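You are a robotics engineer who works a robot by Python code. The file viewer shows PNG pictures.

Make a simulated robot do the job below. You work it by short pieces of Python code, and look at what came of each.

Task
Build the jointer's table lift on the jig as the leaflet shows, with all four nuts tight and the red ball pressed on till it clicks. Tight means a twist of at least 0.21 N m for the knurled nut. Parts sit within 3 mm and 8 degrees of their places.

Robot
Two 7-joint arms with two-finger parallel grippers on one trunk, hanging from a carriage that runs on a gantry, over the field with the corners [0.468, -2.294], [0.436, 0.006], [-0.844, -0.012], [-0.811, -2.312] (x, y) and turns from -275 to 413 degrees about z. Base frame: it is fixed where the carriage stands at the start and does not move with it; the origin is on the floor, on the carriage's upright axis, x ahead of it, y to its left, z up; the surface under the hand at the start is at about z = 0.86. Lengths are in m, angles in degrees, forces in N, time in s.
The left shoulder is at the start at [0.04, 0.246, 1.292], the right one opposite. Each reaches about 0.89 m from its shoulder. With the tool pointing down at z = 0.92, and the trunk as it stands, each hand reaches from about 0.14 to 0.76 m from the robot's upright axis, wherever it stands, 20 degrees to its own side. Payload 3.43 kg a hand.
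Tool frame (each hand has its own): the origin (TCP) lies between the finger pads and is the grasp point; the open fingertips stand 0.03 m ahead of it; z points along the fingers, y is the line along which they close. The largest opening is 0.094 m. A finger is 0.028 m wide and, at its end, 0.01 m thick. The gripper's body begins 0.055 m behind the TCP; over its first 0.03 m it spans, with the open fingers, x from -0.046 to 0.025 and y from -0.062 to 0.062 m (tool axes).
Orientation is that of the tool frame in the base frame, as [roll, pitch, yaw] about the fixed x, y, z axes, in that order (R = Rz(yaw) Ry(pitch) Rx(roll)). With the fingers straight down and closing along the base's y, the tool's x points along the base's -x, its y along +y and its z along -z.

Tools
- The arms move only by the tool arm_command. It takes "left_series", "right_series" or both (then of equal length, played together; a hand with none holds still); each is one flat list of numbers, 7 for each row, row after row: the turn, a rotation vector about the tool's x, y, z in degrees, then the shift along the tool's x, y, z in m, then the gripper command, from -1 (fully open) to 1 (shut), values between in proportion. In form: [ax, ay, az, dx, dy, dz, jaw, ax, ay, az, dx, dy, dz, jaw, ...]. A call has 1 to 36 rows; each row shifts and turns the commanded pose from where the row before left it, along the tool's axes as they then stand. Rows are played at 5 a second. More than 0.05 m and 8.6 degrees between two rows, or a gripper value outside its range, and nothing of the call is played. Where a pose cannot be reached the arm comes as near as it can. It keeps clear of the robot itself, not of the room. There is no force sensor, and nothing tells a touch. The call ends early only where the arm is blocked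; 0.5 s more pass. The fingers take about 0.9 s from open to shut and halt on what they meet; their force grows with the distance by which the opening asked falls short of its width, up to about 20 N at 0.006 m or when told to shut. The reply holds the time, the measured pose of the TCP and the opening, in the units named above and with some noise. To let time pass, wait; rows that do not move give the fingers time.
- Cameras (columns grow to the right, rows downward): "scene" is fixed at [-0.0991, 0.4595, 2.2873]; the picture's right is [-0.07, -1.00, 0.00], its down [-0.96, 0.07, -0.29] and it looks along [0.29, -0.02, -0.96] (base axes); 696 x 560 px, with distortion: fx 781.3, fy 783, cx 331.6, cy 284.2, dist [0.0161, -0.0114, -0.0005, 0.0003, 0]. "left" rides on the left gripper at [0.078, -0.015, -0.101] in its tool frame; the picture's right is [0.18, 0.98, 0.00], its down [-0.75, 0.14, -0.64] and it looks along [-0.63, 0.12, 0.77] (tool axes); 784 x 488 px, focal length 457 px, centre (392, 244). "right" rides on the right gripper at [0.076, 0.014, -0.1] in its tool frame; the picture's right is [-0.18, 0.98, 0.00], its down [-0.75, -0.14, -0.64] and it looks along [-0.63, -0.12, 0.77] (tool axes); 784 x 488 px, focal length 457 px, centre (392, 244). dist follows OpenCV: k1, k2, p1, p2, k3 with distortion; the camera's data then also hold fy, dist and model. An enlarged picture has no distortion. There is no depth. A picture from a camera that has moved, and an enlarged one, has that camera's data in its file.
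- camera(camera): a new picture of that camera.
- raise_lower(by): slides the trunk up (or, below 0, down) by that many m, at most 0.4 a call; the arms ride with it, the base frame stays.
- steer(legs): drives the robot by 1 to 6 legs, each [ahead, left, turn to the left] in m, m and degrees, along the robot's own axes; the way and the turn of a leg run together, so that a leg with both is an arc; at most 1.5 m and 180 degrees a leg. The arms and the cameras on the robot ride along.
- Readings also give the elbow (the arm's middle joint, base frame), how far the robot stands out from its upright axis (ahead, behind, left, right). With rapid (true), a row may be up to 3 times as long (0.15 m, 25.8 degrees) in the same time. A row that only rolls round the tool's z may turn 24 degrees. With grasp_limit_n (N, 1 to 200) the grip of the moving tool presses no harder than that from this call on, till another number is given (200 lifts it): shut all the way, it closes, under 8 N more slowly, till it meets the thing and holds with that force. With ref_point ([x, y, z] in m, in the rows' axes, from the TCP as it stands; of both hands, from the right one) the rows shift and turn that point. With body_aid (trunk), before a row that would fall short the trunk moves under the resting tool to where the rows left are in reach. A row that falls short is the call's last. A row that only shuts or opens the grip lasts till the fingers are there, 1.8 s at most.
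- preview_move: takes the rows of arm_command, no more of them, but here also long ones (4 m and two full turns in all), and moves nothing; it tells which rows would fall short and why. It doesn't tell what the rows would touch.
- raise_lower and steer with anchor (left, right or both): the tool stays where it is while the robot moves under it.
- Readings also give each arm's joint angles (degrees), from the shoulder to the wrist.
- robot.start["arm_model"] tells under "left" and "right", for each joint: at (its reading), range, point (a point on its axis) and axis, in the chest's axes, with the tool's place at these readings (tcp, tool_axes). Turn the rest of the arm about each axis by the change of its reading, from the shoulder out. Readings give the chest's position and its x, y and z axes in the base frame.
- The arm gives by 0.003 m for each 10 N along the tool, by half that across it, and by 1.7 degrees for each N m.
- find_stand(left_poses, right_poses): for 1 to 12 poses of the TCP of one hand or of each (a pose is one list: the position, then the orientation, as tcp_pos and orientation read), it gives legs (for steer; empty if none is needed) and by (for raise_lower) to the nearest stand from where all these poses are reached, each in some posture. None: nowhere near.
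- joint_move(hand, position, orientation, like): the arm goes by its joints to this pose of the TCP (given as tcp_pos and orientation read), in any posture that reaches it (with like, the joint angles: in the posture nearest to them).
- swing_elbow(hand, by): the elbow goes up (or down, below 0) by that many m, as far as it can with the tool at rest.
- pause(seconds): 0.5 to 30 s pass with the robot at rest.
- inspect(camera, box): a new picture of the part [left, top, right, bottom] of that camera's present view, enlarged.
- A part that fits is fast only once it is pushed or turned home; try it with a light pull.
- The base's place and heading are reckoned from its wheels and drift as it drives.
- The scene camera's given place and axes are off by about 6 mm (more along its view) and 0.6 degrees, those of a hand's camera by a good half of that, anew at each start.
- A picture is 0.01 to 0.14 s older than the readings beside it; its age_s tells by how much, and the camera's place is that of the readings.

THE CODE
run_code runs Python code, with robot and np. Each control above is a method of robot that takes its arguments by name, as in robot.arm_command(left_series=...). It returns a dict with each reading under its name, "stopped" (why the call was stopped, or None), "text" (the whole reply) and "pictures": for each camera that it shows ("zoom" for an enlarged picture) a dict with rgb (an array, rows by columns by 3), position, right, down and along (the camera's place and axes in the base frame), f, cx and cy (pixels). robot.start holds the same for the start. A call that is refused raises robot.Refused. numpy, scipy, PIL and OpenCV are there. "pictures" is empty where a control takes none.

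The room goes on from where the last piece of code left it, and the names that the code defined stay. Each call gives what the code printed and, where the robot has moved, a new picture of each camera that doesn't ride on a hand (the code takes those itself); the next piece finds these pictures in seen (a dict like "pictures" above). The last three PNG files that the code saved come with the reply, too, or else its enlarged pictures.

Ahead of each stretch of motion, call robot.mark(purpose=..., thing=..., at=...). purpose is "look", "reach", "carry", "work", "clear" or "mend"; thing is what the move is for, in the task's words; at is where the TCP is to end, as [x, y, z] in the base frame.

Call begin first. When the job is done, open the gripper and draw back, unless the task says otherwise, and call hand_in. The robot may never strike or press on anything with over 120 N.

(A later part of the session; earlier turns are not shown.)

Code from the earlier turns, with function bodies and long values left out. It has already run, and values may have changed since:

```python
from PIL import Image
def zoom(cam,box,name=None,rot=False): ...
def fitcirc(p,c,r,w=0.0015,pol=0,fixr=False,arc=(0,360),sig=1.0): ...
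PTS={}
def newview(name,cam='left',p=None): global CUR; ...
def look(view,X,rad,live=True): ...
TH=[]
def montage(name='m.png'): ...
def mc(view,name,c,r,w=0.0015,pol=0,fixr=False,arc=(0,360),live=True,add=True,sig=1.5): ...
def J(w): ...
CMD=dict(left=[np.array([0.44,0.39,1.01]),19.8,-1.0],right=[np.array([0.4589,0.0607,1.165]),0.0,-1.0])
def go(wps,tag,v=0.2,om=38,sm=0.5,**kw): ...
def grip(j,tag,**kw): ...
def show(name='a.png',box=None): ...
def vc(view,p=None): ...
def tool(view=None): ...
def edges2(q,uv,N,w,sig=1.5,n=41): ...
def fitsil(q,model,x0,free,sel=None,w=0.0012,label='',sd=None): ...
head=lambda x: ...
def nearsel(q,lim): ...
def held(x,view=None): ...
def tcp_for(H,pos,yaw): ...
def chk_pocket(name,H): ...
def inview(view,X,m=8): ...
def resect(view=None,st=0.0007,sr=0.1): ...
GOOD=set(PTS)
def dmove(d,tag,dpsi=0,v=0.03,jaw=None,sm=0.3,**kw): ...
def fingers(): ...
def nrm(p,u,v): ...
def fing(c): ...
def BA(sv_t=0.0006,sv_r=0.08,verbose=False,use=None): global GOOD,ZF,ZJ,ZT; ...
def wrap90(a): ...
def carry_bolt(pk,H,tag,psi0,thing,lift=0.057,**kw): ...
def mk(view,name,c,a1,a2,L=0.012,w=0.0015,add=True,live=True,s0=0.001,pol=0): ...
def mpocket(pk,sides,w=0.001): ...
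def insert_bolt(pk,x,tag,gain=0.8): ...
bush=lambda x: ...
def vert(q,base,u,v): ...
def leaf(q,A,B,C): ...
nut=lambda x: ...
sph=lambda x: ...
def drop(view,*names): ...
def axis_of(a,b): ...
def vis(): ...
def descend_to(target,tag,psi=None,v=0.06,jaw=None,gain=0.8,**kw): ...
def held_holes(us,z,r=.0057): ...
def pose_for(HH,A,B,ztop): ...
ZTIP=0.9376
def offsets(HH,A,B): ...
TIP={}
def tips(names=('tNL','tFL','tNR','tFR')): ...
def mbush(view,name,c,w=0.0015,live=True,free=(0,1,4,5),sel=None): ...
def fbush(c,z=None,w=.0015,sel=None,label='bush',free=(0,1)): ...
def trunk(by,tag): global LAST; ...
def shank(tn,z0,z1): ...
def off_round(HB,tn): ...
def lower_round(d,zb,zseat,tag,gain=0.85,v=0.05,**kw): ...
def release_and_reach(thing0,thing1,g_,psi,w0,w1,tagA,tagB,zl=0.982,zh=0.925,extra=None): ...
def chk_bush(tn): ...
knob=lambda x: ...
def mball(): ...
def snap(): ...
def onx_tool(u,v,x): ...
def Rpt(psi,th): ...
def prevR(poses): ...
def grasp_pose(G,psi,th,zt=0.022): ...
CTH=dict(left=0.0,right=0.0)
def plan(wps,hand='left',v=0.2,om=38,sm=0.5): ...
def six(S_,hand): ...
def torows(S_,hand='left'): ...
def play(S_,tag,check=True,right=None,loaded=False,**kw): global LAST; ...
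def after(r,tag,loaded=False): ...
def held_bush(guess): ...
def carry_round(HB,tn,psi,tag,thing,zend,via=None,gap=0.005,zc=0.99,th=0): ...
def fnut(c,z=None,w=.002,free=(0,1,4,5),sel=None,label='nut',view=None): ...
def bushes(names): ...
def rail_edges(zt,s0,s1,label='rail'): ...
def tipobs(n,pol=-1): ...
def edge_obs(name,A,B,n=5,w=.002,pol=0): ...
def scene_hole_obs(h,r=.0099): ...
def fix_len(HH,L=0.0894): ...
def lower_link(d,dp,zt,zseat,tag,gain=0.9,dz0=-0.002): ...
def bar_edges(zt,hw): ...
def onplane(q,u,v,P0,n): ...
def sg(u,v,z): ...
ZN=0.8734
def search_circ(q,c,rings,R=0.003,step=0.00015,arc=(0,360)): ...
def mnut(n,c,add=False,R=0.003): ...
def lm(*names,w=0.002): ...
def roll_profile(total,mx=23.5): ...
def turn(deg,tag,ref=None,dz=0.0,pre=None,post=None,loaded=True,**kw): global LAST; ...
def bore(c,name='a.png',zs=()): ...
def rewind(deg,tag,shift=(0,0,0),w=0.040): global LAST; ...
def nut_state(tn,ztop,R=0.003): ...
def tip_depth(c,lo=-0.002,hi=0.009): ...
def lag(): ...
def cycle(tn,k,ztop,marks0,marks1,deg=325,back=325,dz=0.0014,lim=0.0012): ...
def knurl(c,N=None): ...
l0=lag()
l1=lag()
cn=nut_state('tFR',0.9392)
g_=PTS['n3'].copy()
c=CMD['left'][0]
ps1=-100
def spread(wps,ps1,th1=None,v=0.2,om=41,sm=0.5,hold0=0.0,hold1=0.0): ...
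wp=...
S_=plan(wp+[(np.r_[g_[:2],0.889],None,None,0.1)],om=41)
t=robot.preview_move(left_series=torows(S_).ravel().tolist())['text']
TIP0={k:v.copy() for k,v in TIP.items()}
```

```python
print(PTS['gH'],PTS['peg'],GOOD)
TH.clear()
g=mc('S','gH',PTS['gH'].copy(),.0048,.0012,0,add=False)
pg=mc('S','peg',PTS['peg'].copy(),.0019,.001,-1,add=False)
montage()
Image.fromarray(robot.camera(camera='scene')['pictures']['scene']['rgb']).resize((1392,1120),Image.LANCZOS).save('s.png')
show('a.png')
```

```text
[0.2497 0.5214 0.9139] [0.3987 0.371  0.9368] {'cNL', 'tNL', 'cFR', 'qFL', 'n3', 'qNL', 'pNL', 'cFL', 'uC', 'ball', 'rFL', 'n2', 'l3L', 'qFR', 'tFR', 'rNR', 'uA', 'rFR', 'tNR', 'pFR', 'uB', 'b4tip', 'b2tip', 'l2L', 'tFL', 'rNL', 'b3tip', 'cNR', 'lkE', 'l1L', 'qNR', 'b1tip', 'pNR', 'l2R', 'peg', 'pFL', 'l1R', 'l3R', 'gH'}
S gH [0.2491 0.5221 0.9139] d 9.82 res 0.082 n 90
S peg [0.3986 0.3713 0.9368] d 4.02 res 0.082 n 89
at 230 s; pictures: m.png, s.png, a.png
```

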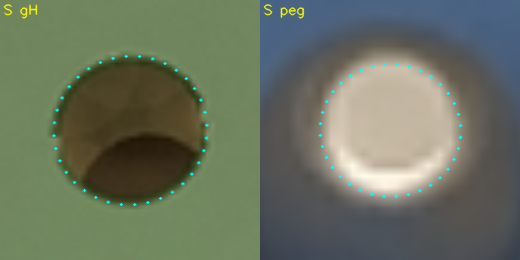

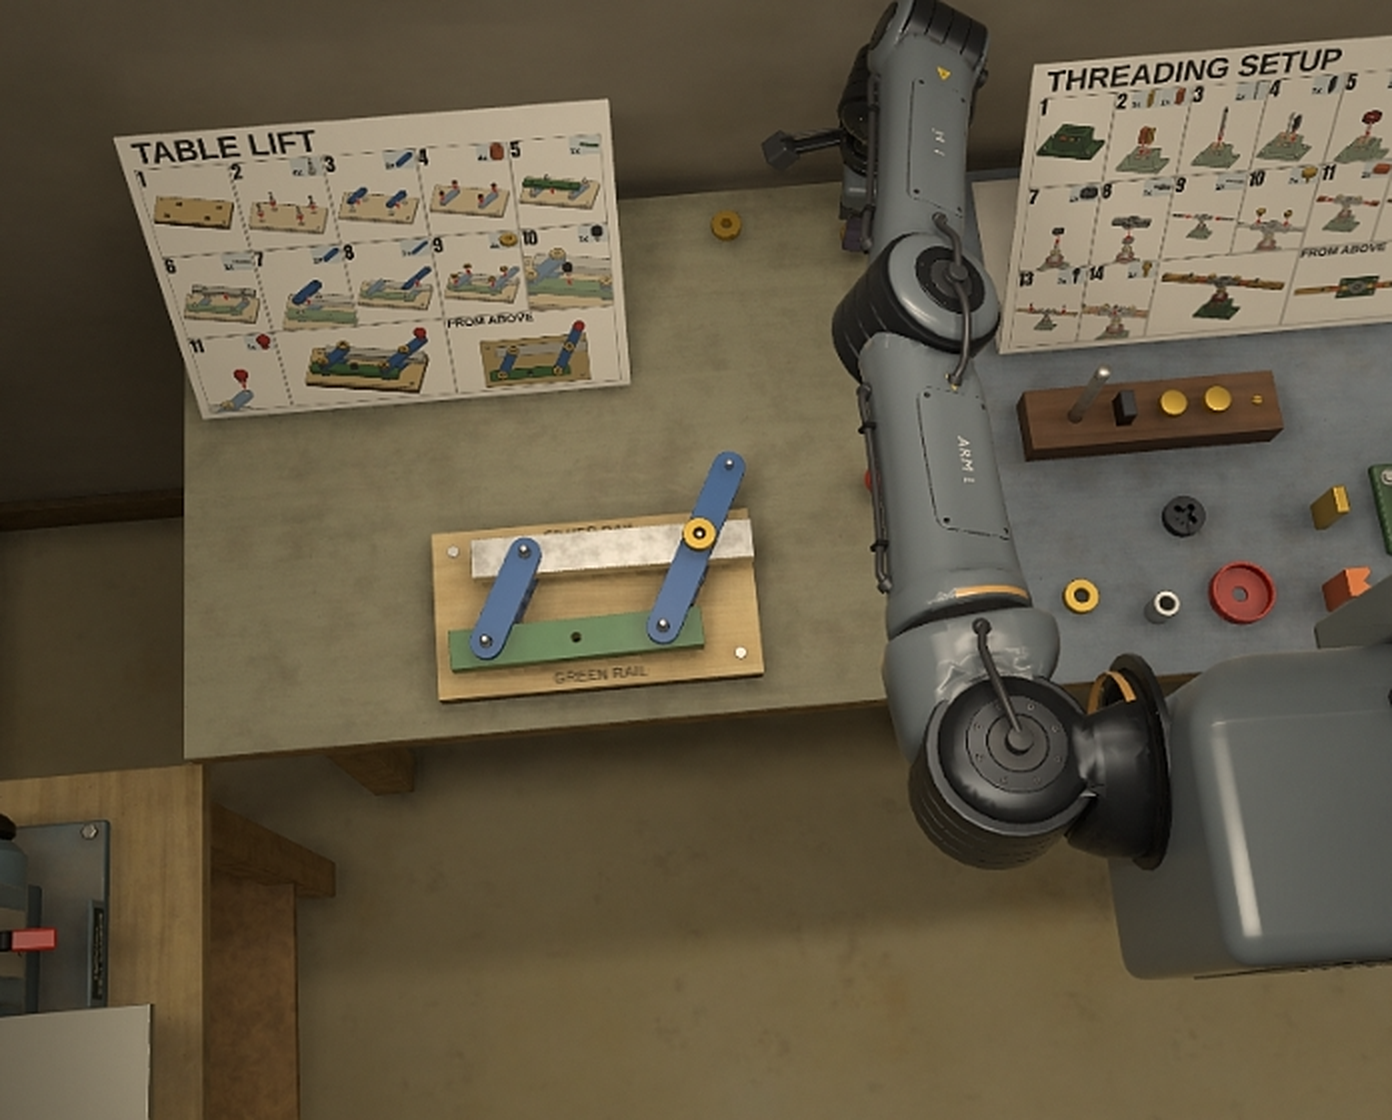

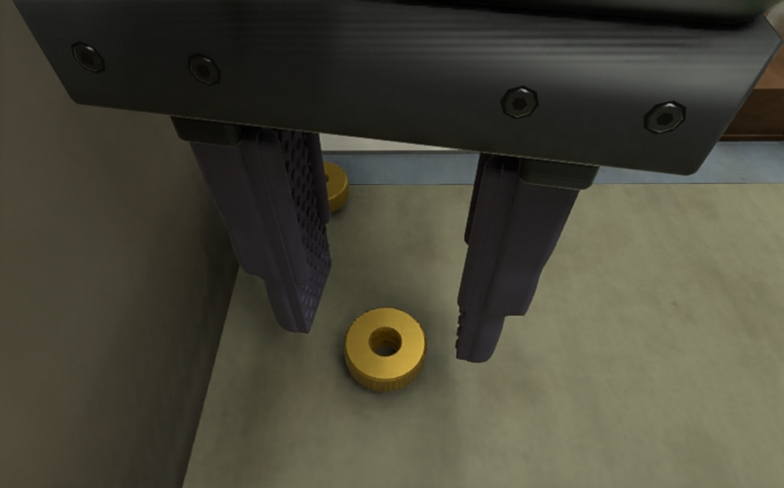

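```python
PTS['gH']=g.copy();PTS['peg']=pg.copy()
for k in TIP:PTS[k]=TIP[k].copy()
mnut('n3',PTS['n3'],True);resect()
c3=mnut('n3',PTS['n3'],False);print(tool()[0])
descend_to([c3[0],c3[1],0.8905],'L106',gain=.7)
TH.clear();c3=mnut('n3',PTS['n3'],False);tp,Rt=tool();print('nut in tool',np.round(Rt.T@(c3-tp)*1e3,2),tp);show('a.png');montage()
```

```text
L105 n3 [0.6569 0.2197 0.8734] res 0.025 n 65
resect L105 {'n3': 0.2} shift [-0.13  0.54 -0.29] rot [ 0.04 -0.01 -0.  ] | tool-cmd [-1.05  1.07 -0.48] dpsi -0.04 tilt [ 0.05 -0.12]
L105 n3 [0.6567 0.2205 0.8734] res 0.039 n 55
[0.6556 0.2216 0.9275]
L106 t=231.2 w=44.2 cmd [0.6574 0.2197 0.8905] -100.0 0 | err cam [-1.1  0.7  1.6] rd [-3.   1.   0.9] rot [-0.22 -0.08  0.07] q [  78    0 -129   17  -64   32   18] cz 1.3256
L106 n3 [0.6572 0.2195 0.8734] res 0.015 n 85
nut in tool [-0.6   1.49 18.11] [0.6558 0.2204 0.8915]
at 231 s; pictures: scene, a.png, m.png
```

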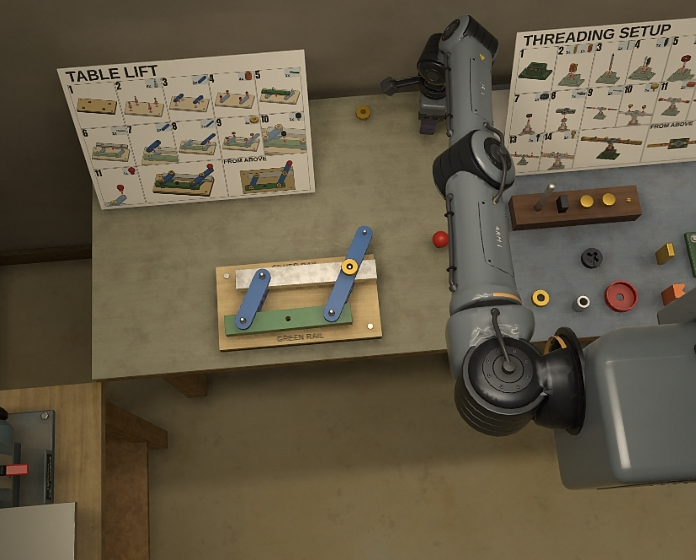

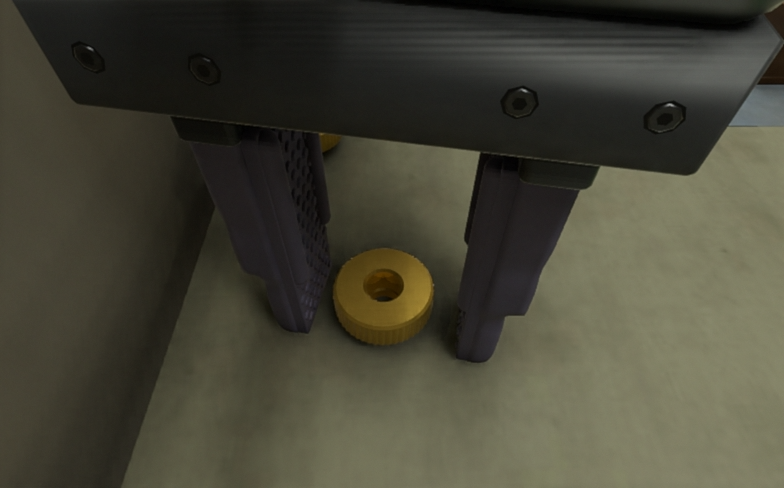

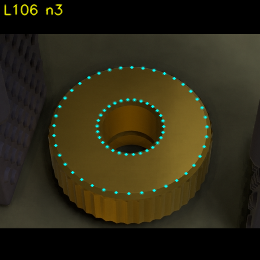

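```python
grip(1,'L107')
TH.clear();tp,Rt=tool();cn=mnut('nut',np.r_[tp[:2],ZN]);HN=Rt.T@(cn-tp);HB=HN+[0,0,.015];print('HN',np.round(HN*1e3,2),tp)
q=look(CUR,cn,.018)
x=fitcirc(q,cn,.00622,.0003,0,False,sig=1.5);print(x)
show('a.png');montage()
```

```text
L107 t=232.1 w=29.3 cmd [0.6574 0.2197 0.8905] -100.0 0 | err cam [-1.   0.7  1.6] rd [-2.9  1.   0.9] rot [-0.22 -0.09  0.08] q [  78    0 -129   17  -64   32   18] cz 1.3256
L107 nut [0.6558 0.2198 0.8734] res 0.016 n 71
HN [-0.56 -0.03 18.1 ] [0.6559 0.2204 0.8915]
(array([0.6558, 0.2198, 0.8734]), np.float64(0.00622582582620401), 1.2322242707594848e-05, 69)
at 232 s; pictures: scene, a.png, m.png
```

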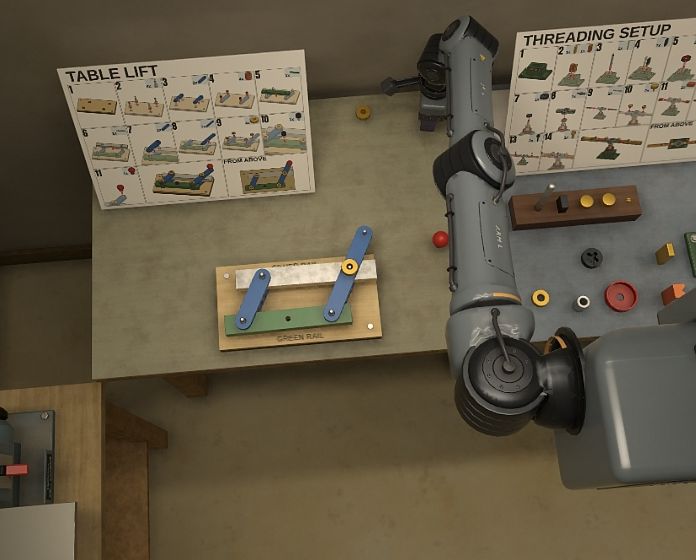

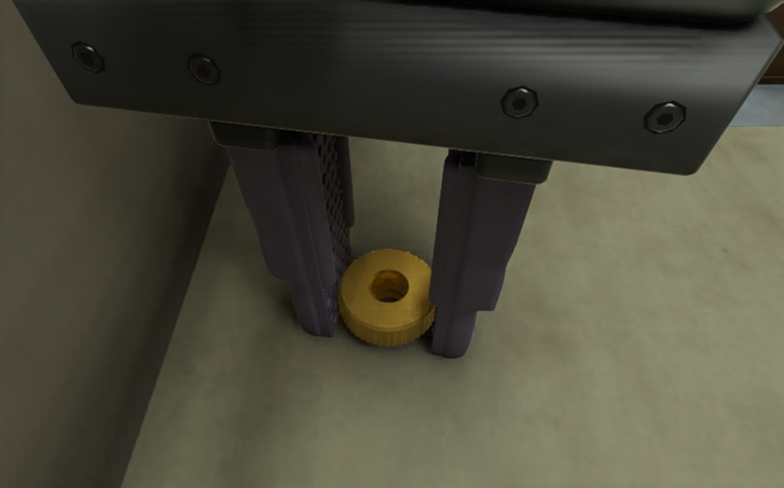

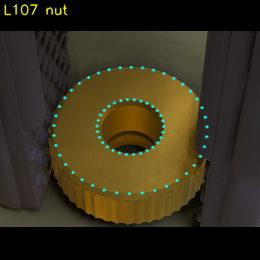

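```python
def carry_nut(tn,psi,tag,thing,th=0,gap=0.005,zc=0.995,first=None):
    R=Rpt(psi,th);p_=np.r_[TIP[tn][:2],ZTIP+gap]-R@HB;c=CMD['left'][0];zc=max(zc,p_[2]+0.018)
    robot.mark(purpose='carry',thing=thing,at=[float(p_[0]),float(p_[1]),float(p_[2]-ZTIP-gap+0.9309)])
    f=c+[-0.004,0,0.035] if first is None else first
    W=spread([(f,None,0.09),(np.r_[c[:2]+(p_-c)[:2]*0.25,zc],None,0.17),(np.r_[p_[:2],zc],None,0.17),(p_,None,0.05)],psi,th,hold0=0.7,hold1=0.6)
    return W
W=carry_nut('tNR',45,'L108','second knurled nut')
S_=plan(W,'left',0.2,41,0.5);print(len(S_));print(np.round(S_,3))
rows=torows(six(S_,'left'))
extra=np.array([[0,0,0,0,0,0.014,1]]+[[0,0,325/4,0,0,0,1]]*4)
print(robot.preview_move(left_series=np.r_[rows,extra].ravel().tolist())['text'])
```

```text
23
[[  0.657   0.22    0.892 -99.755   1.      0.   ]
 [  0.656   0.22    0.903 -97.978   1.      0.   ]
 [  0.652   0.221   0.92  -94.787   1.      0.   ]
 [  0.638   0.229   0.937 -88.626   1.      0.   ]
 [  0.616   0.241   0.952 -80.659   1.      0.   ]
 [  0.595   0.253   0.967 -72.631   1.      0.   ]
 [  0.573   0.265   0.982 -64.603   1.      0.   ]
 [  0.55    0.278   0.993 -56.575   1.      0.   ]
 [  0.525   0.292   0.995 -48.548   1.      0.   ]
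 [  0.5     0.306   0.995 -40.52    1.      0.   ]
 [  0.474   0.32    0.995 -32.492   1.      0.   ]
 [  0.449   0.334   0.995 -24.464   1.      0.   ]
 [  0.423   0.348   0.995 -16.436   1.      0.   ]
 [  0.398   0.362   0.995  -8.408   1.      0.   ]
 [  0.372   0.376   0.995  -0.381   1.      0.   ]
 [  0.347   0.39    0.995   7.647   1.      0.   ]
 [  0.321   0.404   0.995  15.675   1.      0.   ]
 [  0.295   0.418   0.995  23.703   1.      0.   ]
 [  0.27    0.432   0.995  31.689   1.      0.   ]
 [  0.253   0.441   0.992  38.252   1.      0.   ]
 [  0.251   0.443   0.983  42.304   1.      0.   ]
 [  0.251   0.443   0.977  44.673   1.      0.   ]
 [  0.251   0.443   0.976  45.      1.      0.   ]]
every row is in reach
at 232 s; pictures: scene
```

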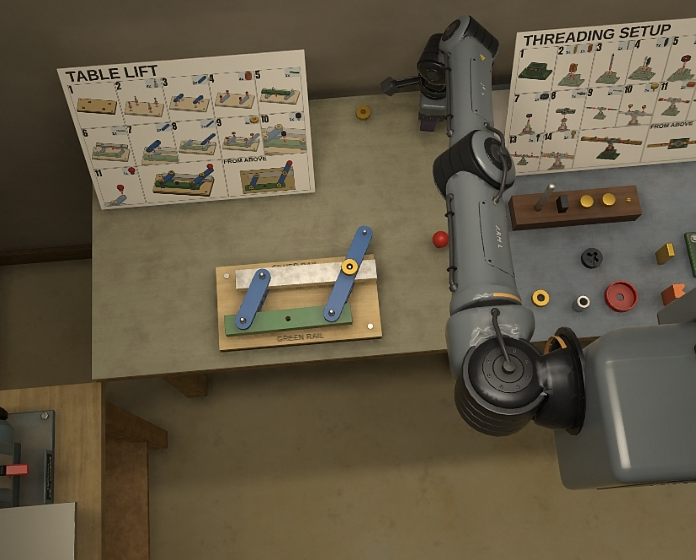

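```python
go(W,'L108',om=41);show('a.png');vis()
```

```text
L108 t=237.0 w=29.3 cmd [0.2507 0.4427 0.9757] 45.0 0 | err cam [-3.8 -1.6 -0.9] rd [-1.4  1.8 -1.4] rot [-0.15  0.11 -0.01] q [  95  100 -113  132  -77  -12  166] cz 1.3226
{'pinT': [434, 37], 'lkM': [381, 23], 'l1R': [315, 66], 'l1L': [291, 22], 'l2L': [190, 32], 'l2R': [218, 76], 'l3L': [146, 82], 'l3R': [168, 142], 'pFR': [587, 356], 'pNL': [241, 180], 'pNR': [392, 385], 'pFL': [385, 166], 'cFL': [360, 83], 'tFL': [385, 83], 'tNL': [213, 97], 'cFR': [741, 394], 'cNL': [150, 161], 'tNR': [394, 315], 'tFR': [642, 283], 'uC': [458, 113], 'rNR': [708, 452], 'rFR': [765, 391], 'rFL': [365, 73], 'rNL': [317, 90], 'qNR': [416, 461], 'qFR': [497, 399], 'qFL': [231, 97], 'qNL': [173, 117], 'gH': [293, 222]}
at 237 s; pictures: scene, a.png
```

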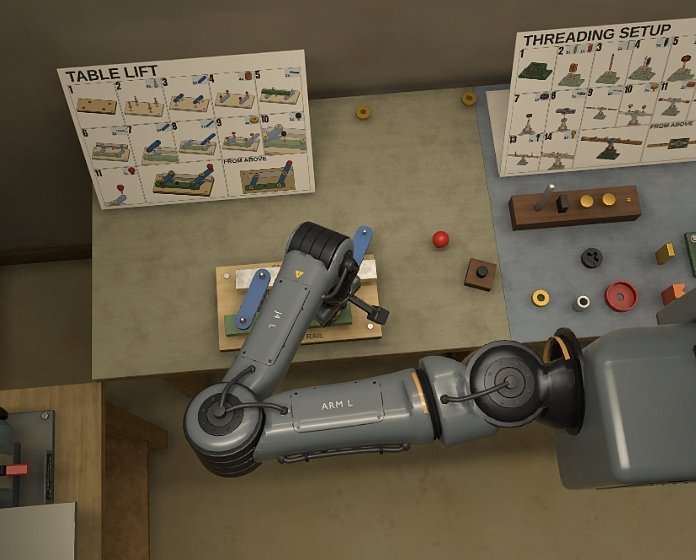

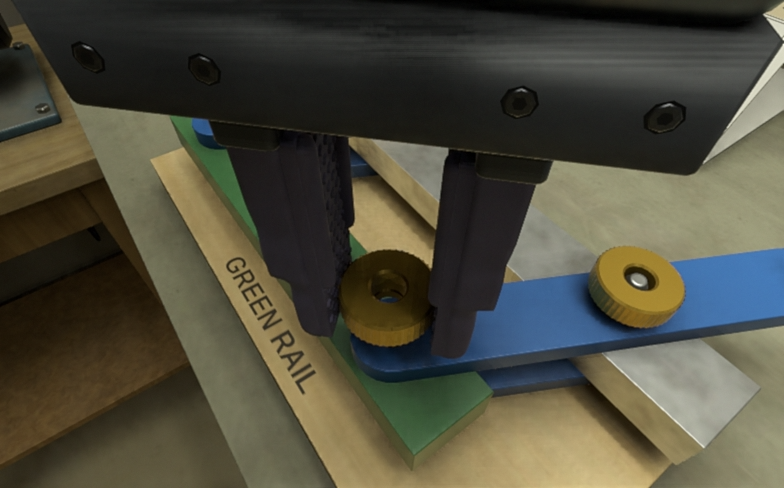

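```python
TH.clear();lm('cNL','tFR','rNR','rFR','qNR','qFR');montage();d,zb=off_round(HB,'tNR')
tp,Rt=tool();cn=mnut('nut',tp+Rt@HN);print(np.round(Rt.T@(cn-tp)*1e3,2))
```

```text
L108 cNL [0.208  0.6537 0.88  ] res [0.018 0.014]
L108 tFR [1.01 1.62 0.  ] 43
L108 rNR [0.3146 0.3561 0.9139] res [0.017 0.016]
L108 rFR [0.3504 0.3565 0.9139] res [0.026 0.018]
L108 qNR [0.2349 0.4079 0.9139] res [0.046 0.037]
L108 qFR [0.2706 0.4061 0.9139] res [0.017 0.402]
resect L108 {'cNL': 0.7, 'tFR': 1.5, 'rNR': 5.5, 'rFR': 5.4, 'qNR': 1.7, 'qFR': 14.9} shift [-0.39 -1.38 -0.2 ] rot [0.02 0.01 0.14] | tool-cmd [-2.53 -1.29 -1.16] dpsi -0.11 tilt [-0.19 -0.08]
offset [ 2.64  1.34 -3.84]
L108 nut [0.2485 0.4417 0.9564] res 0.018 n 63
[-0.5  -0.04 18.1 ]
at 237 s; pictures: m.png
```

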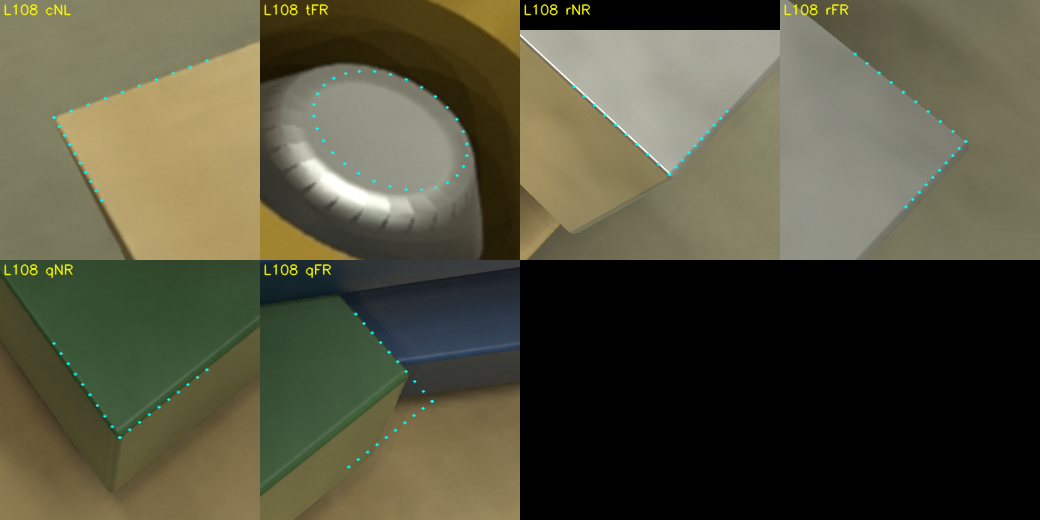

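```python
drop(CUR,'qFR','rNR','rFR');resect();d,zb=off_round(HB,'tNR');print(zb)
TH.clear();lm('cNL','tFR','qNR');montage();d,zb=off_round(HB,'tNR');print(zb)
print(PTS['rNR'],PTS['rFR'],PTS['qNR']);show('a.png',[330,230,450,380])
```

```text
resect L108 {'cNL': 0.5, 'tFR': 0.4, 'qNR': 1.3} shift [-0.22 -1.47 -0.33] rot [0.01 0.05 0.16] | tool-cmd [-2.42 -1.31 -1.27] dpsi -0.09 tilt [-0.21 -0.04]
offset [ 2.54  1.34 -3.73]
0.9413315583824776
L108 cNL [0.2078 0.6525 0.88  ] res [0.022 0.022]
L108 tFR [-0.01  0.04  0.  ] 44
L108 qNR [0.2344 0.4065 0.9139] res [0.038 0.033]
resect L108 {'cNL': 0.5, 'tFR': 0.4, 'qNR': 1.4} shift [-0.23 -1.49 -0.29] rot [0.01 0.05 0.17] | tool-cmd [-2.42 -1.34 -1.23] dpsi -0.10 tilt [-0.22 -0.04]
offset [ 2.55  1.36 -3.77]
0.9413679500772396
[0.3144 0.3545 0.9139] [0.3501 0.3548 0.9139] [0.2345 0.4066 0.9139]
at 237 s; pictures: m.png, a.png
```

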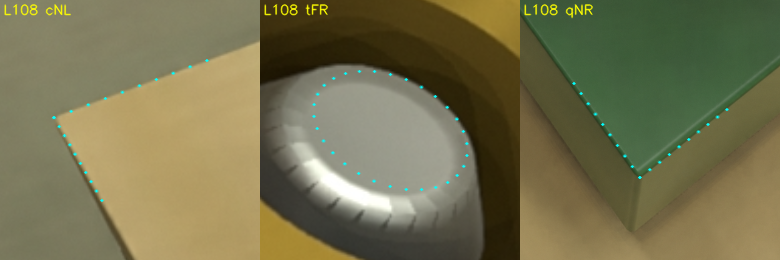

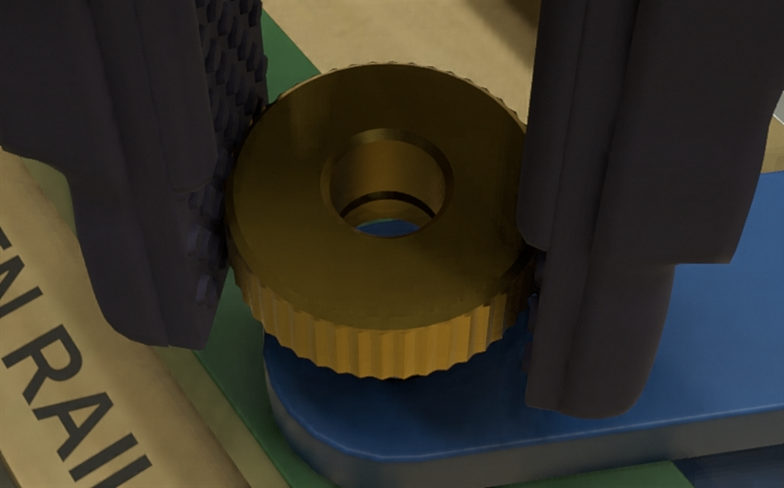

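```python
lower_round(d,zb,0.9287,'L109',gain=0.85,v=0.025)
TH.clear();show('a.png');vis()
```

```text
L109 t=238.3 w=29.1 cmd [0.2529 0.4438 0.963 ] 45.0 0 | err cam [-2.7 -0.8 -0.1] rd [-1.9 -0.2  1. ] rot [-0.05  0.03 -0.1 ] q [  94   99 -114  130  -75  -14  165] cz 1.3226
bottom at [0.251  0.4437 0.9304]
{'pinT': [433, 25], 'lkM': [378, 13], 'l1R': [311, 55], 'l1L': [286, 11], 'l2L': [183, 21], 'l2R': [211, 64], 'l3L': [137, 71], 'l3R': [159, 131], 'pFR': [594, 347], 'pNL': [233, 168], 'pNR': [389, 378], 'pFL': [382, 153], 'cFL': [357, 71], 'tFL': [382, 65], 'tNL': [202, 79], 'cFR': [756, 387], 'cNL': [139, 149], 'tNR': [390, 301], 'tFR': [654, 267], 'uC': [458, 101], 'rNR': [726, 447], 'rFL': [362, 58], 'rNL': [312, 75], 'qNR': [413, 456], 'qFR': [501, 391], 'qFL': [223, 82], 'qNL': [162, 102], 'gH': [285, 208]}
at 238 s; pictures: scene, a.png
```

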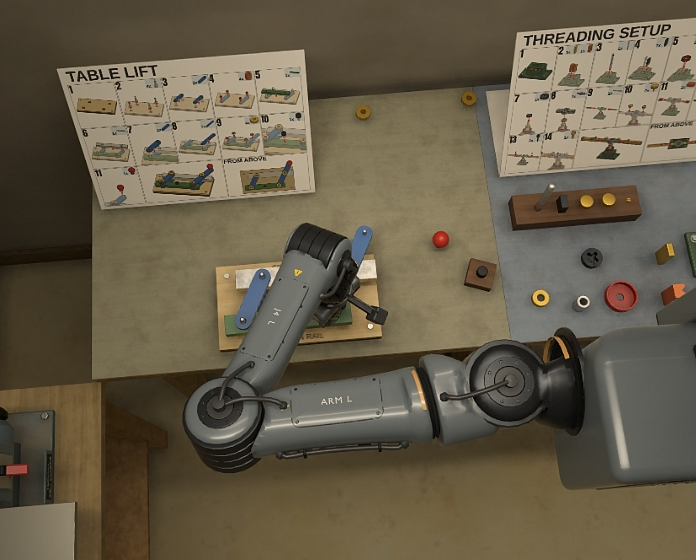

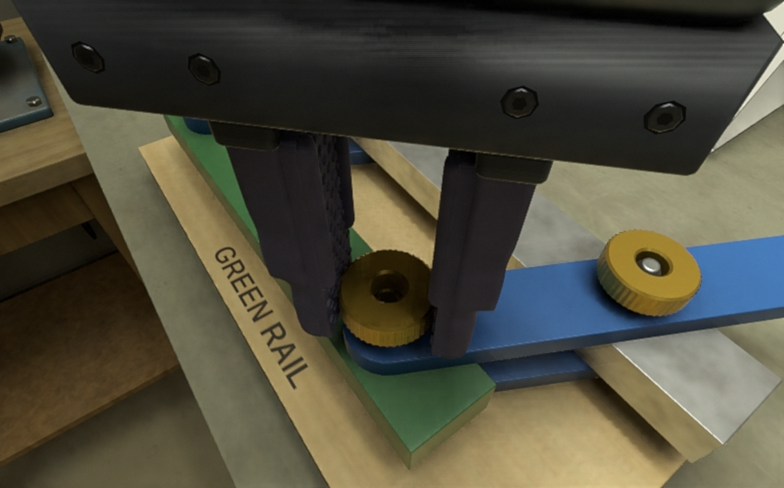

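```python
TH.clear();lm('cNL','tFR','qNR');tp,Rt=tool();cn=nut_state('tNR',0.9459);print(cn-TIP['tNR']);tip_depth(cn);montage();show('a.png',[330,230,450,380])
```

```text
L109 cNL [0.2074 0.654  0.88  ] res [0.012 0.011]
L109 tFR [0.91 1.29 0.  ] 41
L109 qNR [0.2344 0.4074 0.9139] res [0.046 0.035]
resect L109 {'cNL': 0.4, 'tFR': 0.4, 'qNR': 2.4} shift [ 0.26 -0.97 -0.73] rot [0.01 0.03 0.16] | tool-cmd [-2.1  -1.48 -0.32] dpsi -0.20 tilt [-0.14  0.01]
L109 nut [0.2505 0.4418 0.9459] res 0.031 n 51
nut top by the bolt axis 0.9439, sideways 0.14 mm; at 0.9459 in tool [ 0.55 -0.18 16.82]
[-0.0007 -0.0012  0.0083]
tip depth 7.35 mm
at 238 s; pictures: m.png, a.png
```

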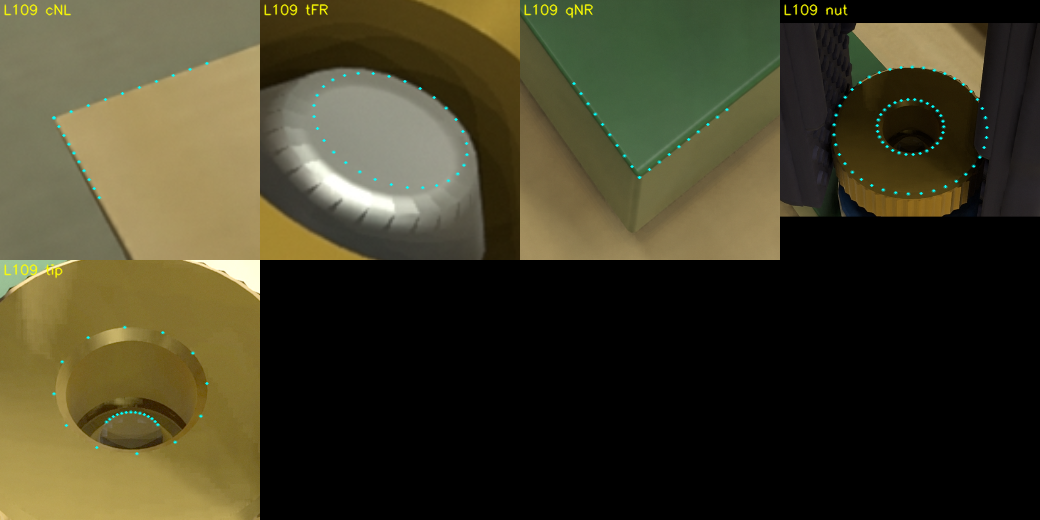

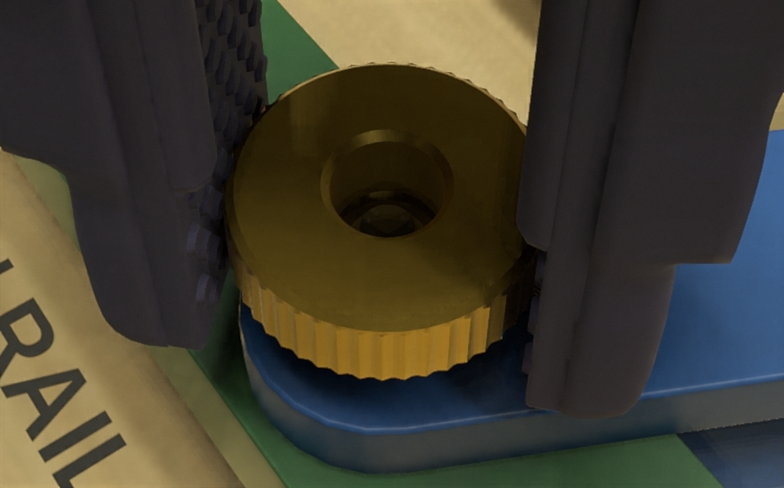

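```python
robot.mark(purpose='work',thing='second knurled nut',at=[float(TIP['tNR'][0]),float(TIP['tNR'][1]),0.9565])
turn(325,'L110',ref=HN,dz=0.0013);show('a.png');vis()
```

```text
L110 t=241.9 w=28.9 cmd [0.2532 0.4437 0.9617] -280.0 0 | err cam [-2.5 -0.1 -0.6] rd [-2.5 -0.3 -0.9] rot [-0.04  0.24  0.24] q [  84   98 -106  130  -73  -13 -159] cz 1.3232
{'pinT': [677, 71], 'lkM': [628, 42], 'l1R': [529, 62], 'l1L': [534, 14], 'l2R': [435, 42], 'l3L': [375, 29], 'l3R': [359, 83], 'pNL': [389, 135], 'pNR': [389, 376], 'pFL': [528, 177], 'cFL': [560, 91], 'tFL': [557, 86], 'tNL': [388, 46], 'cNL': [332, 91], 'tNR': [390, 298], 'tFR': [704, 431], 'uC': [653, 160], 'rFL': [558, 77], 'rNL': [497, 77], 'qNR': [333, 444], 'qFR': [452, 446], 'qFL': [417, 56], 'qNL': [359, 57], 'gH': [388, 182]}
at 242 s; pictures: scene, a.png
```

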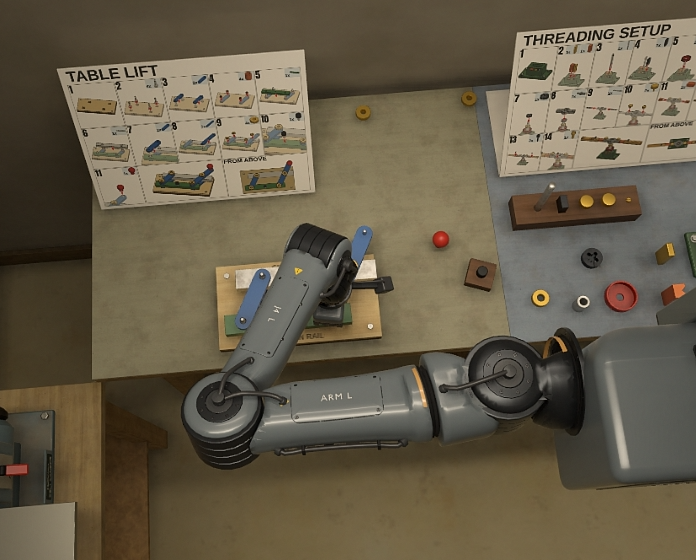

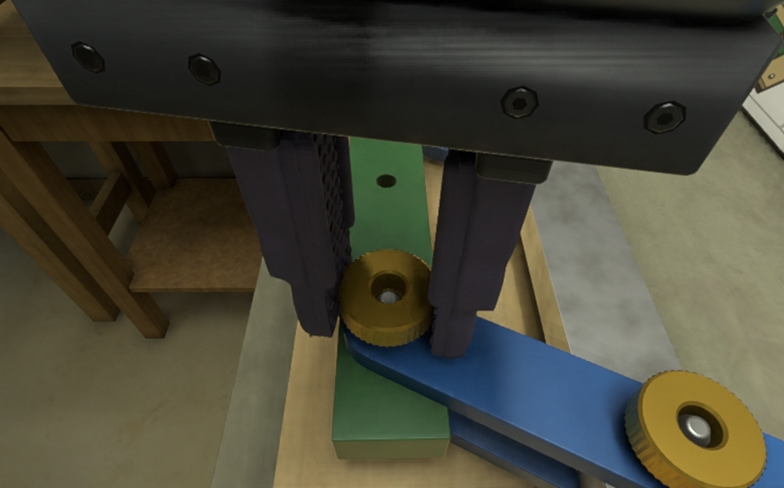

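```python
TH.clear();lm('gH','tFR','qNR');tp,Rt=tool();cn=nut_state('tNR',0.9436);print(cn-TIP['tNR']);tip_depth(cn);lag();montage()
```

```text
L110 gH [0.2484 0.5226 0.9139] d 9.47 res 0.027 n 90
L110 tFR [-0.78  1.06  0.  ] 57
L110 qNR [0.2339 0.4078 0.9139] res [0.037 0.043]
resect L110 {'gH': 1.5, 'tFR': 0.1, 'qNR': 1.8} shift [ 0.51 -1.2   0.24] rot [-0.05 -0.05  0.02] | tool-cmd [-1.88 -1.33 -0.44] dpsi 0.20 tilt [-0.22  0.  ]
L110 nut [0.2514 0.4425 0.9436] res 0.023 n 73
nut top by the bolt axis 0.9427, sideways 0.21 mm; at 0.9436 in tool [-0.13 -0.11 17.69]
[ 0.0002 -0.0006  0.006 ]
tip depth 6.00 mm
yaw lag cam/reading/resected [0.18 0.3  0.2 ]
at 242 s; pictures: m.png
```

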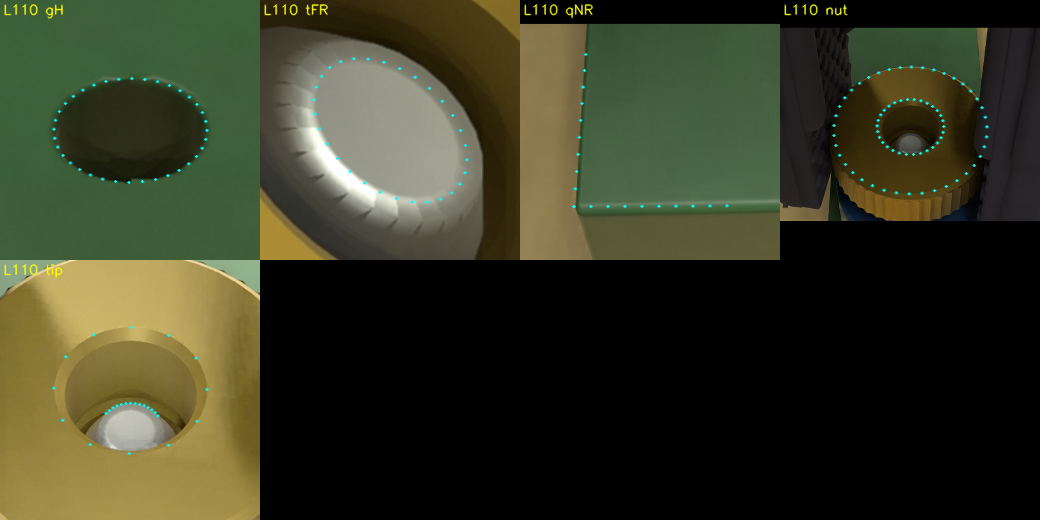

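```python
m0=('cNL','tFR','qNR');m1=('gH','tFR','qNR')
z=cycle('tNR',111,0.9436,m0,m1)
assert 4.2<z*1e3<5.1
z=cycle('tNR',113,0.9376+z,m0,m1);montage()
```

```text
L111 t=246.2 w=40.3 cmd [0.2532 0.4437 0.9617] 45.0 0 | err cam [-2.5 -1.3 -1. ] rd [-1.8 -1.5 -1.2] rot [0.15 0.21 0.09] q [  90   98 -111  130  -73  -14  166] cz 1.3246
L111 cNL [0.2079 0.6526 0.88  ] res [0.013 0.014]
L111 tFR [0.47 0.76 0.  ] 44
L111 qNR [0.2347 0.407  0.9139] res [0.045 0.035]
resect L111 {'cNL': 0.5, 'tFR': 0.4, 'qNR': 1.8} shift [-0.07 -0.76 -0.02] rot [-0.    0.06  0.12] | tool-cmd [-1.88 -1.76 -0.9 ] dpsi 0.03 tilt [-0.27  0.19]
L111 nut [0.2509 0.4428 0.9436] res 0.032 n 68
nut top by the bolt axis 0.9431, sideways 0.03 mm; at 0.9436 in tool [-0.34  0.78 17.24]
tip depth 6.10 mm
L112 t=250.5 w=28.9 cmd [0.2532 0.4437 0.9603] -280.0 0 | err cam [-2.3 -2.  -0.9] rd [-1.  -0.4 -1. ] rot [0.12 0.19 0.08] q [  85   98 -107  130  -73  -13 -159] cz 1.3218
L112 gH [0.2492 0.522  0.9139] d 9.48 res 0.030 n 90
L112 tFR [0.4  0.44 0.  ] 56
L112 qNR [0.2348 0.4071 0.9139] res [0.036 0.034]
resect L112 {'gH': 1.9, 'tFR': 0.2, 'qNR': 1.7} shift [-0.34 -0.49 -0.09] rot [-0.08 -0.02  0.06] | tool-cmd [-1.93 -1.54 -0.94] dpsi 0.02 tilt [-0.21  0.19]
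L112 nut [0.2513 0.4422 0.9422] res 0.032 n 70
nut top by the bolt axis 0.9409, sideways 0.14 mm; at 0.9422 in tool [-0.02 -0.1  17.2 ]
tip depth 4.60 mm
yaw lag cam/reading/resected [0.05 0.1  0.02]
L113 t=254.8 w=40.0 cmd [0.2532 0.4437 0.9603] 45.0 0 | err cam [-2.1 -1.3 -0.5] rd [-0.9 -1.  -0.4] rot [-0.12 -0.04  0.36] q [  90   98 -111  130  -73  -14  165] cz 1.3244
L113 cNL [0.2089 0.6525 0.88  ] res [0.014 0.017]
L113 tFR [0.9 0.9 0. ] 48
L113 qNR [0.2355 0.4074 0.9139] res [0.036 0.035]
resect L113 {'cNL': 0.4, 'tFR': 0.2, 'qNR': 0.7} shift [-0.84 -1.05  0.34] rot [0.01 0.09 0.07] | tool-cmd [-2.22 -1.85 -0.06] dpsi 0.29 tilt [-0.07 -0.04]
L113 nut [0.2509 0.4428 0.9422] res 0.025 n 69
nut top by the bolt axis 0.9417, sideways 0.08 mm; at 0.9422 in tool [-0.69  0.75 18.08]
tip depth 4.75 mm
L114 t=259.0 w=28.4 cmd [0.2532 0.4437 0.9589] -280.0 0 | err cam [-2.8 -0.9  1. ] rd [-3.2 -0.3 -1. ] rot [ 0.08  0.16 -0.02] q [  81   98 -104  130  -72  -13 -160] cz 1.3225
L114 gH [0.2481 0.5227 0.9139] d 9.48 res 0.029 n 90
L114 tFR [-1.1  0.9  0. ] 55
L114 qNR [0.2334 0.4078 0.9139] res [0.036 0.037]
resect L114 {'gH': 1.0, 'tFR': 0.1, 'qNR': 1.8} shift [ 0.87 -1.03  0.1 ] rot [-0.02 -0.03 -0.05] | tool-cmd [-2.06 -1.59  0.1 ] dpsi -0.00 tilt [-0.11  0.11]
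L114 nut [0.2513 0.4426 0.9408] res 0.020 n 74
nut top by the bolt axis 0.9402, sideways 0.13 mm; at 0.9408 in tool [-0.54 -0.1  18.24]
tip depth 3.35 mm
yaw lag cam/reading/resected [-0.03 -0.   -0.  ]
at 259 s; pictures: scene, m.png
```

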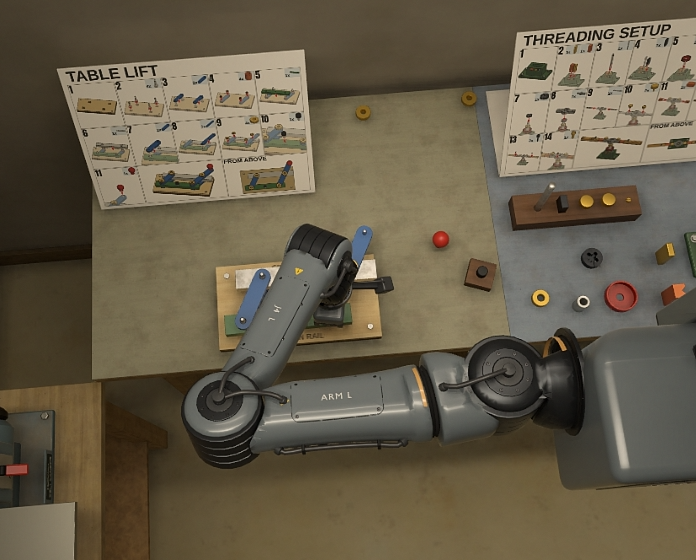

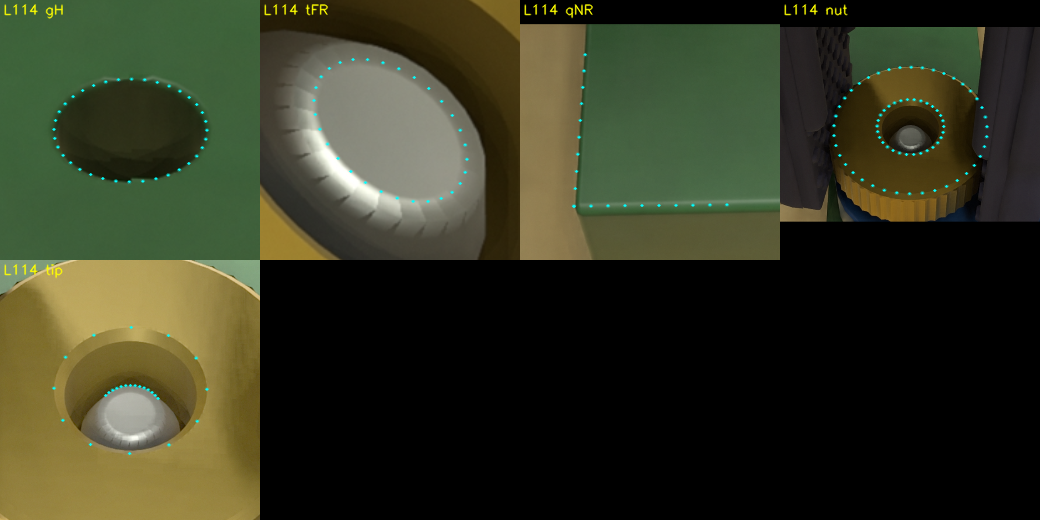

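```python
z=cycle('tNR',115,0.9376+z,m0,m1,dz=0.0016);montage()
```

```text
L115 t=263.2 w=39.3 cmd [0.2532 0.4437 0.9589] 45.0 0 | err cam [-3.  -1.4 -0.5] rd [-2.  -2.8 -1. ] rot [0.16 0.27 0.45] q [  90   98 -112  130  -74  -14  166] cz 1.3224
L115 cNL [0.2079 0.652  0.88  ] res [0.012 0.018]
L115 tFR [0.53 0.69 0.  ] 39
L115 qNR [0.2346 0.4069 0.9139] res [0.049 0.067]
resect L115 {'cNL': 0.5, 'tFR': 0.4, 'qNR': 1.9} shift [-0.01 -0.73 -0.08] rot [-0.04  0.09  0.16] | tool-cmd [-2.13 -2.23 -0.64] dpsi 0.30 tilt [-0.33  0.25]
L115 nut [0.2507 0.4426 0.9409] res 0.031 n 70
nut top by the bolt axis 0.9401, sideways 0.09 mm; at 0.9409 in tool [-0.65  0.92 17.35]
tip depth 3.40 mm
recentre [-0.3003  1.1828  0.    ]
L116 t=267.7 w=28.3 cmd [0.2529 0.4446 0.9573] -280.0 0 | err cam [-1.7 -1.7  1.1] rd [-2.5  0.2  1.6] rot [-0.14  0.38  0.23] q [  82   98 -104  130  -72  -13 -160] cz 1.3244
L116 gH [0.2486 0.5231 0.9139] d 9.53 res 0.030 n 90
L116 tFR [0.15 0.8  0.  ] 71
L116 qNR [0.234  0.4076 0.9139] res [0.033 0.035]
resect L116 {'gH': 1.6, 'tFR': 0.2, 'qNR': 2.1} shift [ 0.29 -0.59 -0.76] rot [-0.04 -0.03  0.02] | tool-cmd [-1.74 -1.3   0.61] dpsi 0.19 tilt [-0.36 -0.1 ]
L116 nut [0.2511 0.4429 0.9393] res 0.022 n 74
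nut top by the bolt axis 0.9391, sideways 0.05 mm; at 0.9393 in tool [ 0.37 -0.08 18.59]
tip depth 1.95 mm
yaw lag cam/reading/resected [0.26 0.2  0.19]
at 268 s; pictures: scene, m.png
```

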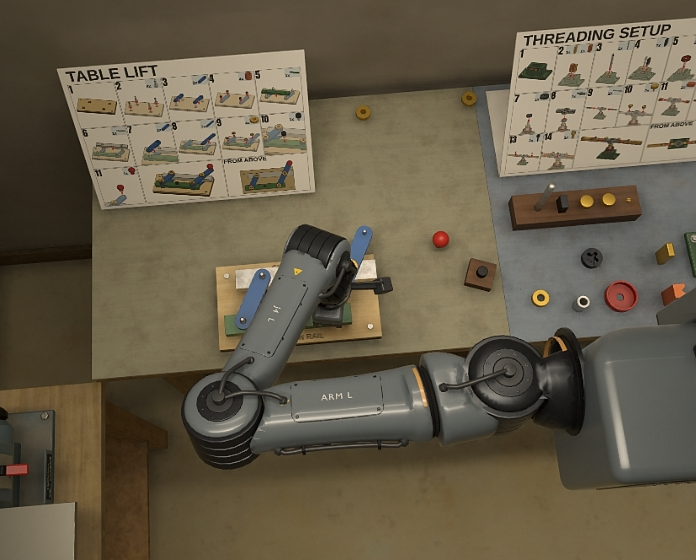

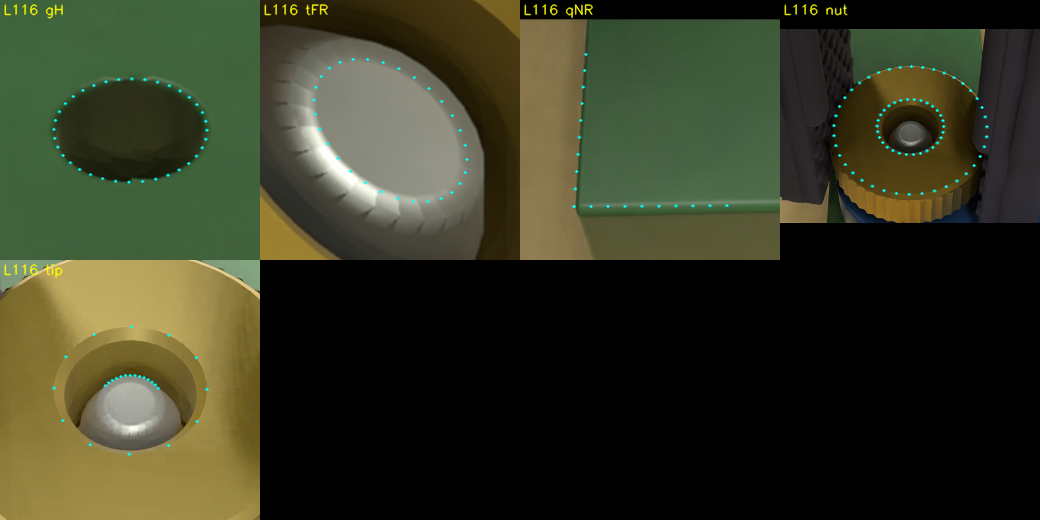

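```python
rewind(325,'L117',shift=(0,0,-0.0007));TH.clear();lm(*m0);cn=nut_state('tNR',0.93955);tip_depth(cn);tp,Rt=tool();e=cn-tp;print('e',e*1e3);lag();montage()
```

```text
L117 t=271.9 w=40.5 cmd [0.2529 0.4446 0.9566] 45.0 0 | err cam [-1.5 -1.9 -0.4] rd [-0.4 -2.1 -0.7] rot [ 0.04 -0.01  0.45] q [  87   98 -110  130  -72  -14  166] cz 1.324
L117 cNL [0.2072 0.6526 0.88  ] res [0.009 0.013]
L117 tFR [0.43 1.27 0.  ] 39
L117 qNR [0.2345 0.4073 0.9139] res [0.047 0.055]
resect L117 {'cNL': 0.4, 'tFR': 0.4, 'qNR': 1.7} shift [ 0.06 -1.03 -0.16] rot [-0.03  0.    0.23] | tool-cmd [-0.69 -2.59 -0.58] dpsi 0.19 tilt [-0.09  0.14]
L117 nut [0.2509 0.4427 0.9395] res 0.027 n 71
nut top by the bolt axis 0.9389, sideways 0.05 mm; at 0.9395 in tool [ 0.49  1.42 16.51]
tip depth 2.05 mm
e [ -1.3826   0.6961 -16.5068]
yaw lag cam/reading/resected [0.51 0.4  0.19]
at 272 s; pictures: scene, m.png
```

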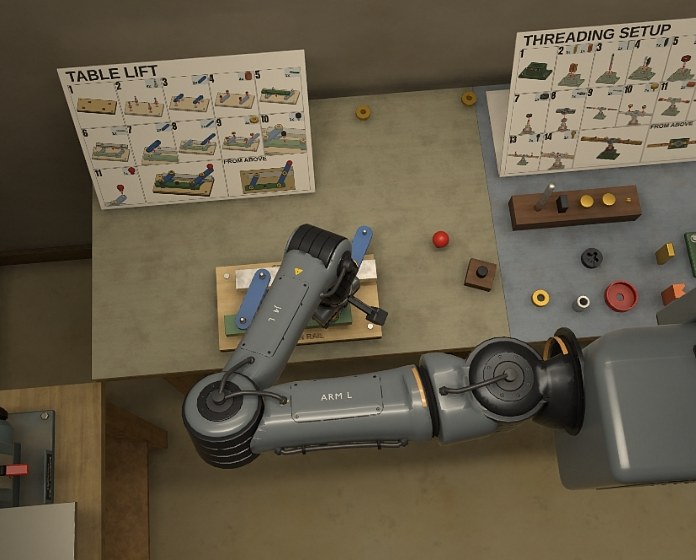

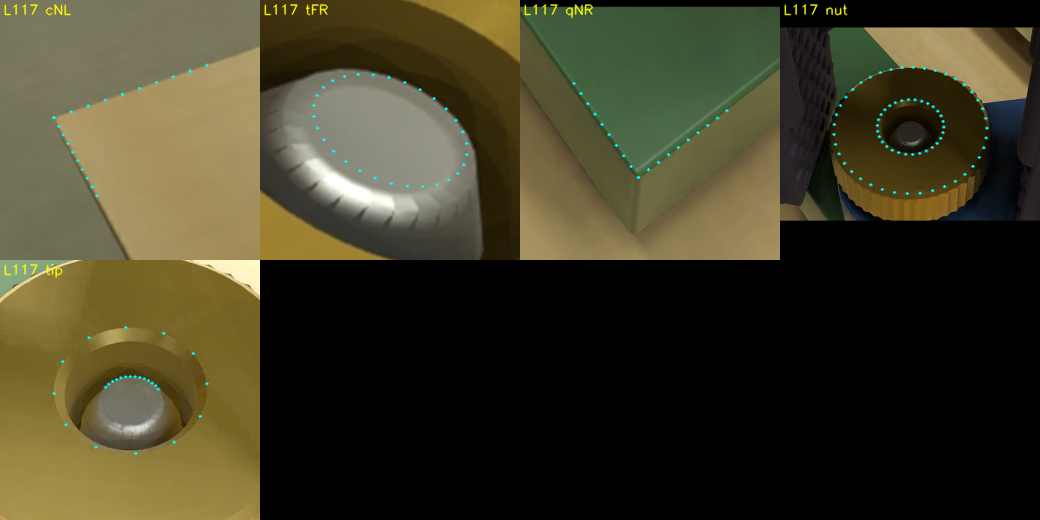

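```python
turn(275,'L118',dz=0.0003,pre=[(np.array([-0.0003,0,0]),1)]);show('a.png');vis();lag()
```

```text
L118 t=275.7 w=29.4 cmd [0.2526 0.4446 0.9563] -230.0 0 | err cam [-1.1 -3.7  0.1] rd [-1.1 -1.3 -0.6] rot [-0.09  0.4   0.33] q [  84   98 -107  130  -72  -14 -110] cz 1.3238
{'l3L': [723, 91], 'l3R': [645, 131], 'pNL': [615, 190], 'pNR': [390, 368], 'pFL': [729, 332], 'tNL': [661, 96], 'cNR': [129, 439], 'cNL': [603, 122], 'tNR': [390, 286], 'qNR': [272, 353], 'qFR': [334, 440], 'qFL': [708, 129], 'qNL': [642, 99], 'gH': [535, 216]}
yaw lag cam/reading/resected [0.36 0.3  0.33]
at 276 s; pictures: scene, a.png
```

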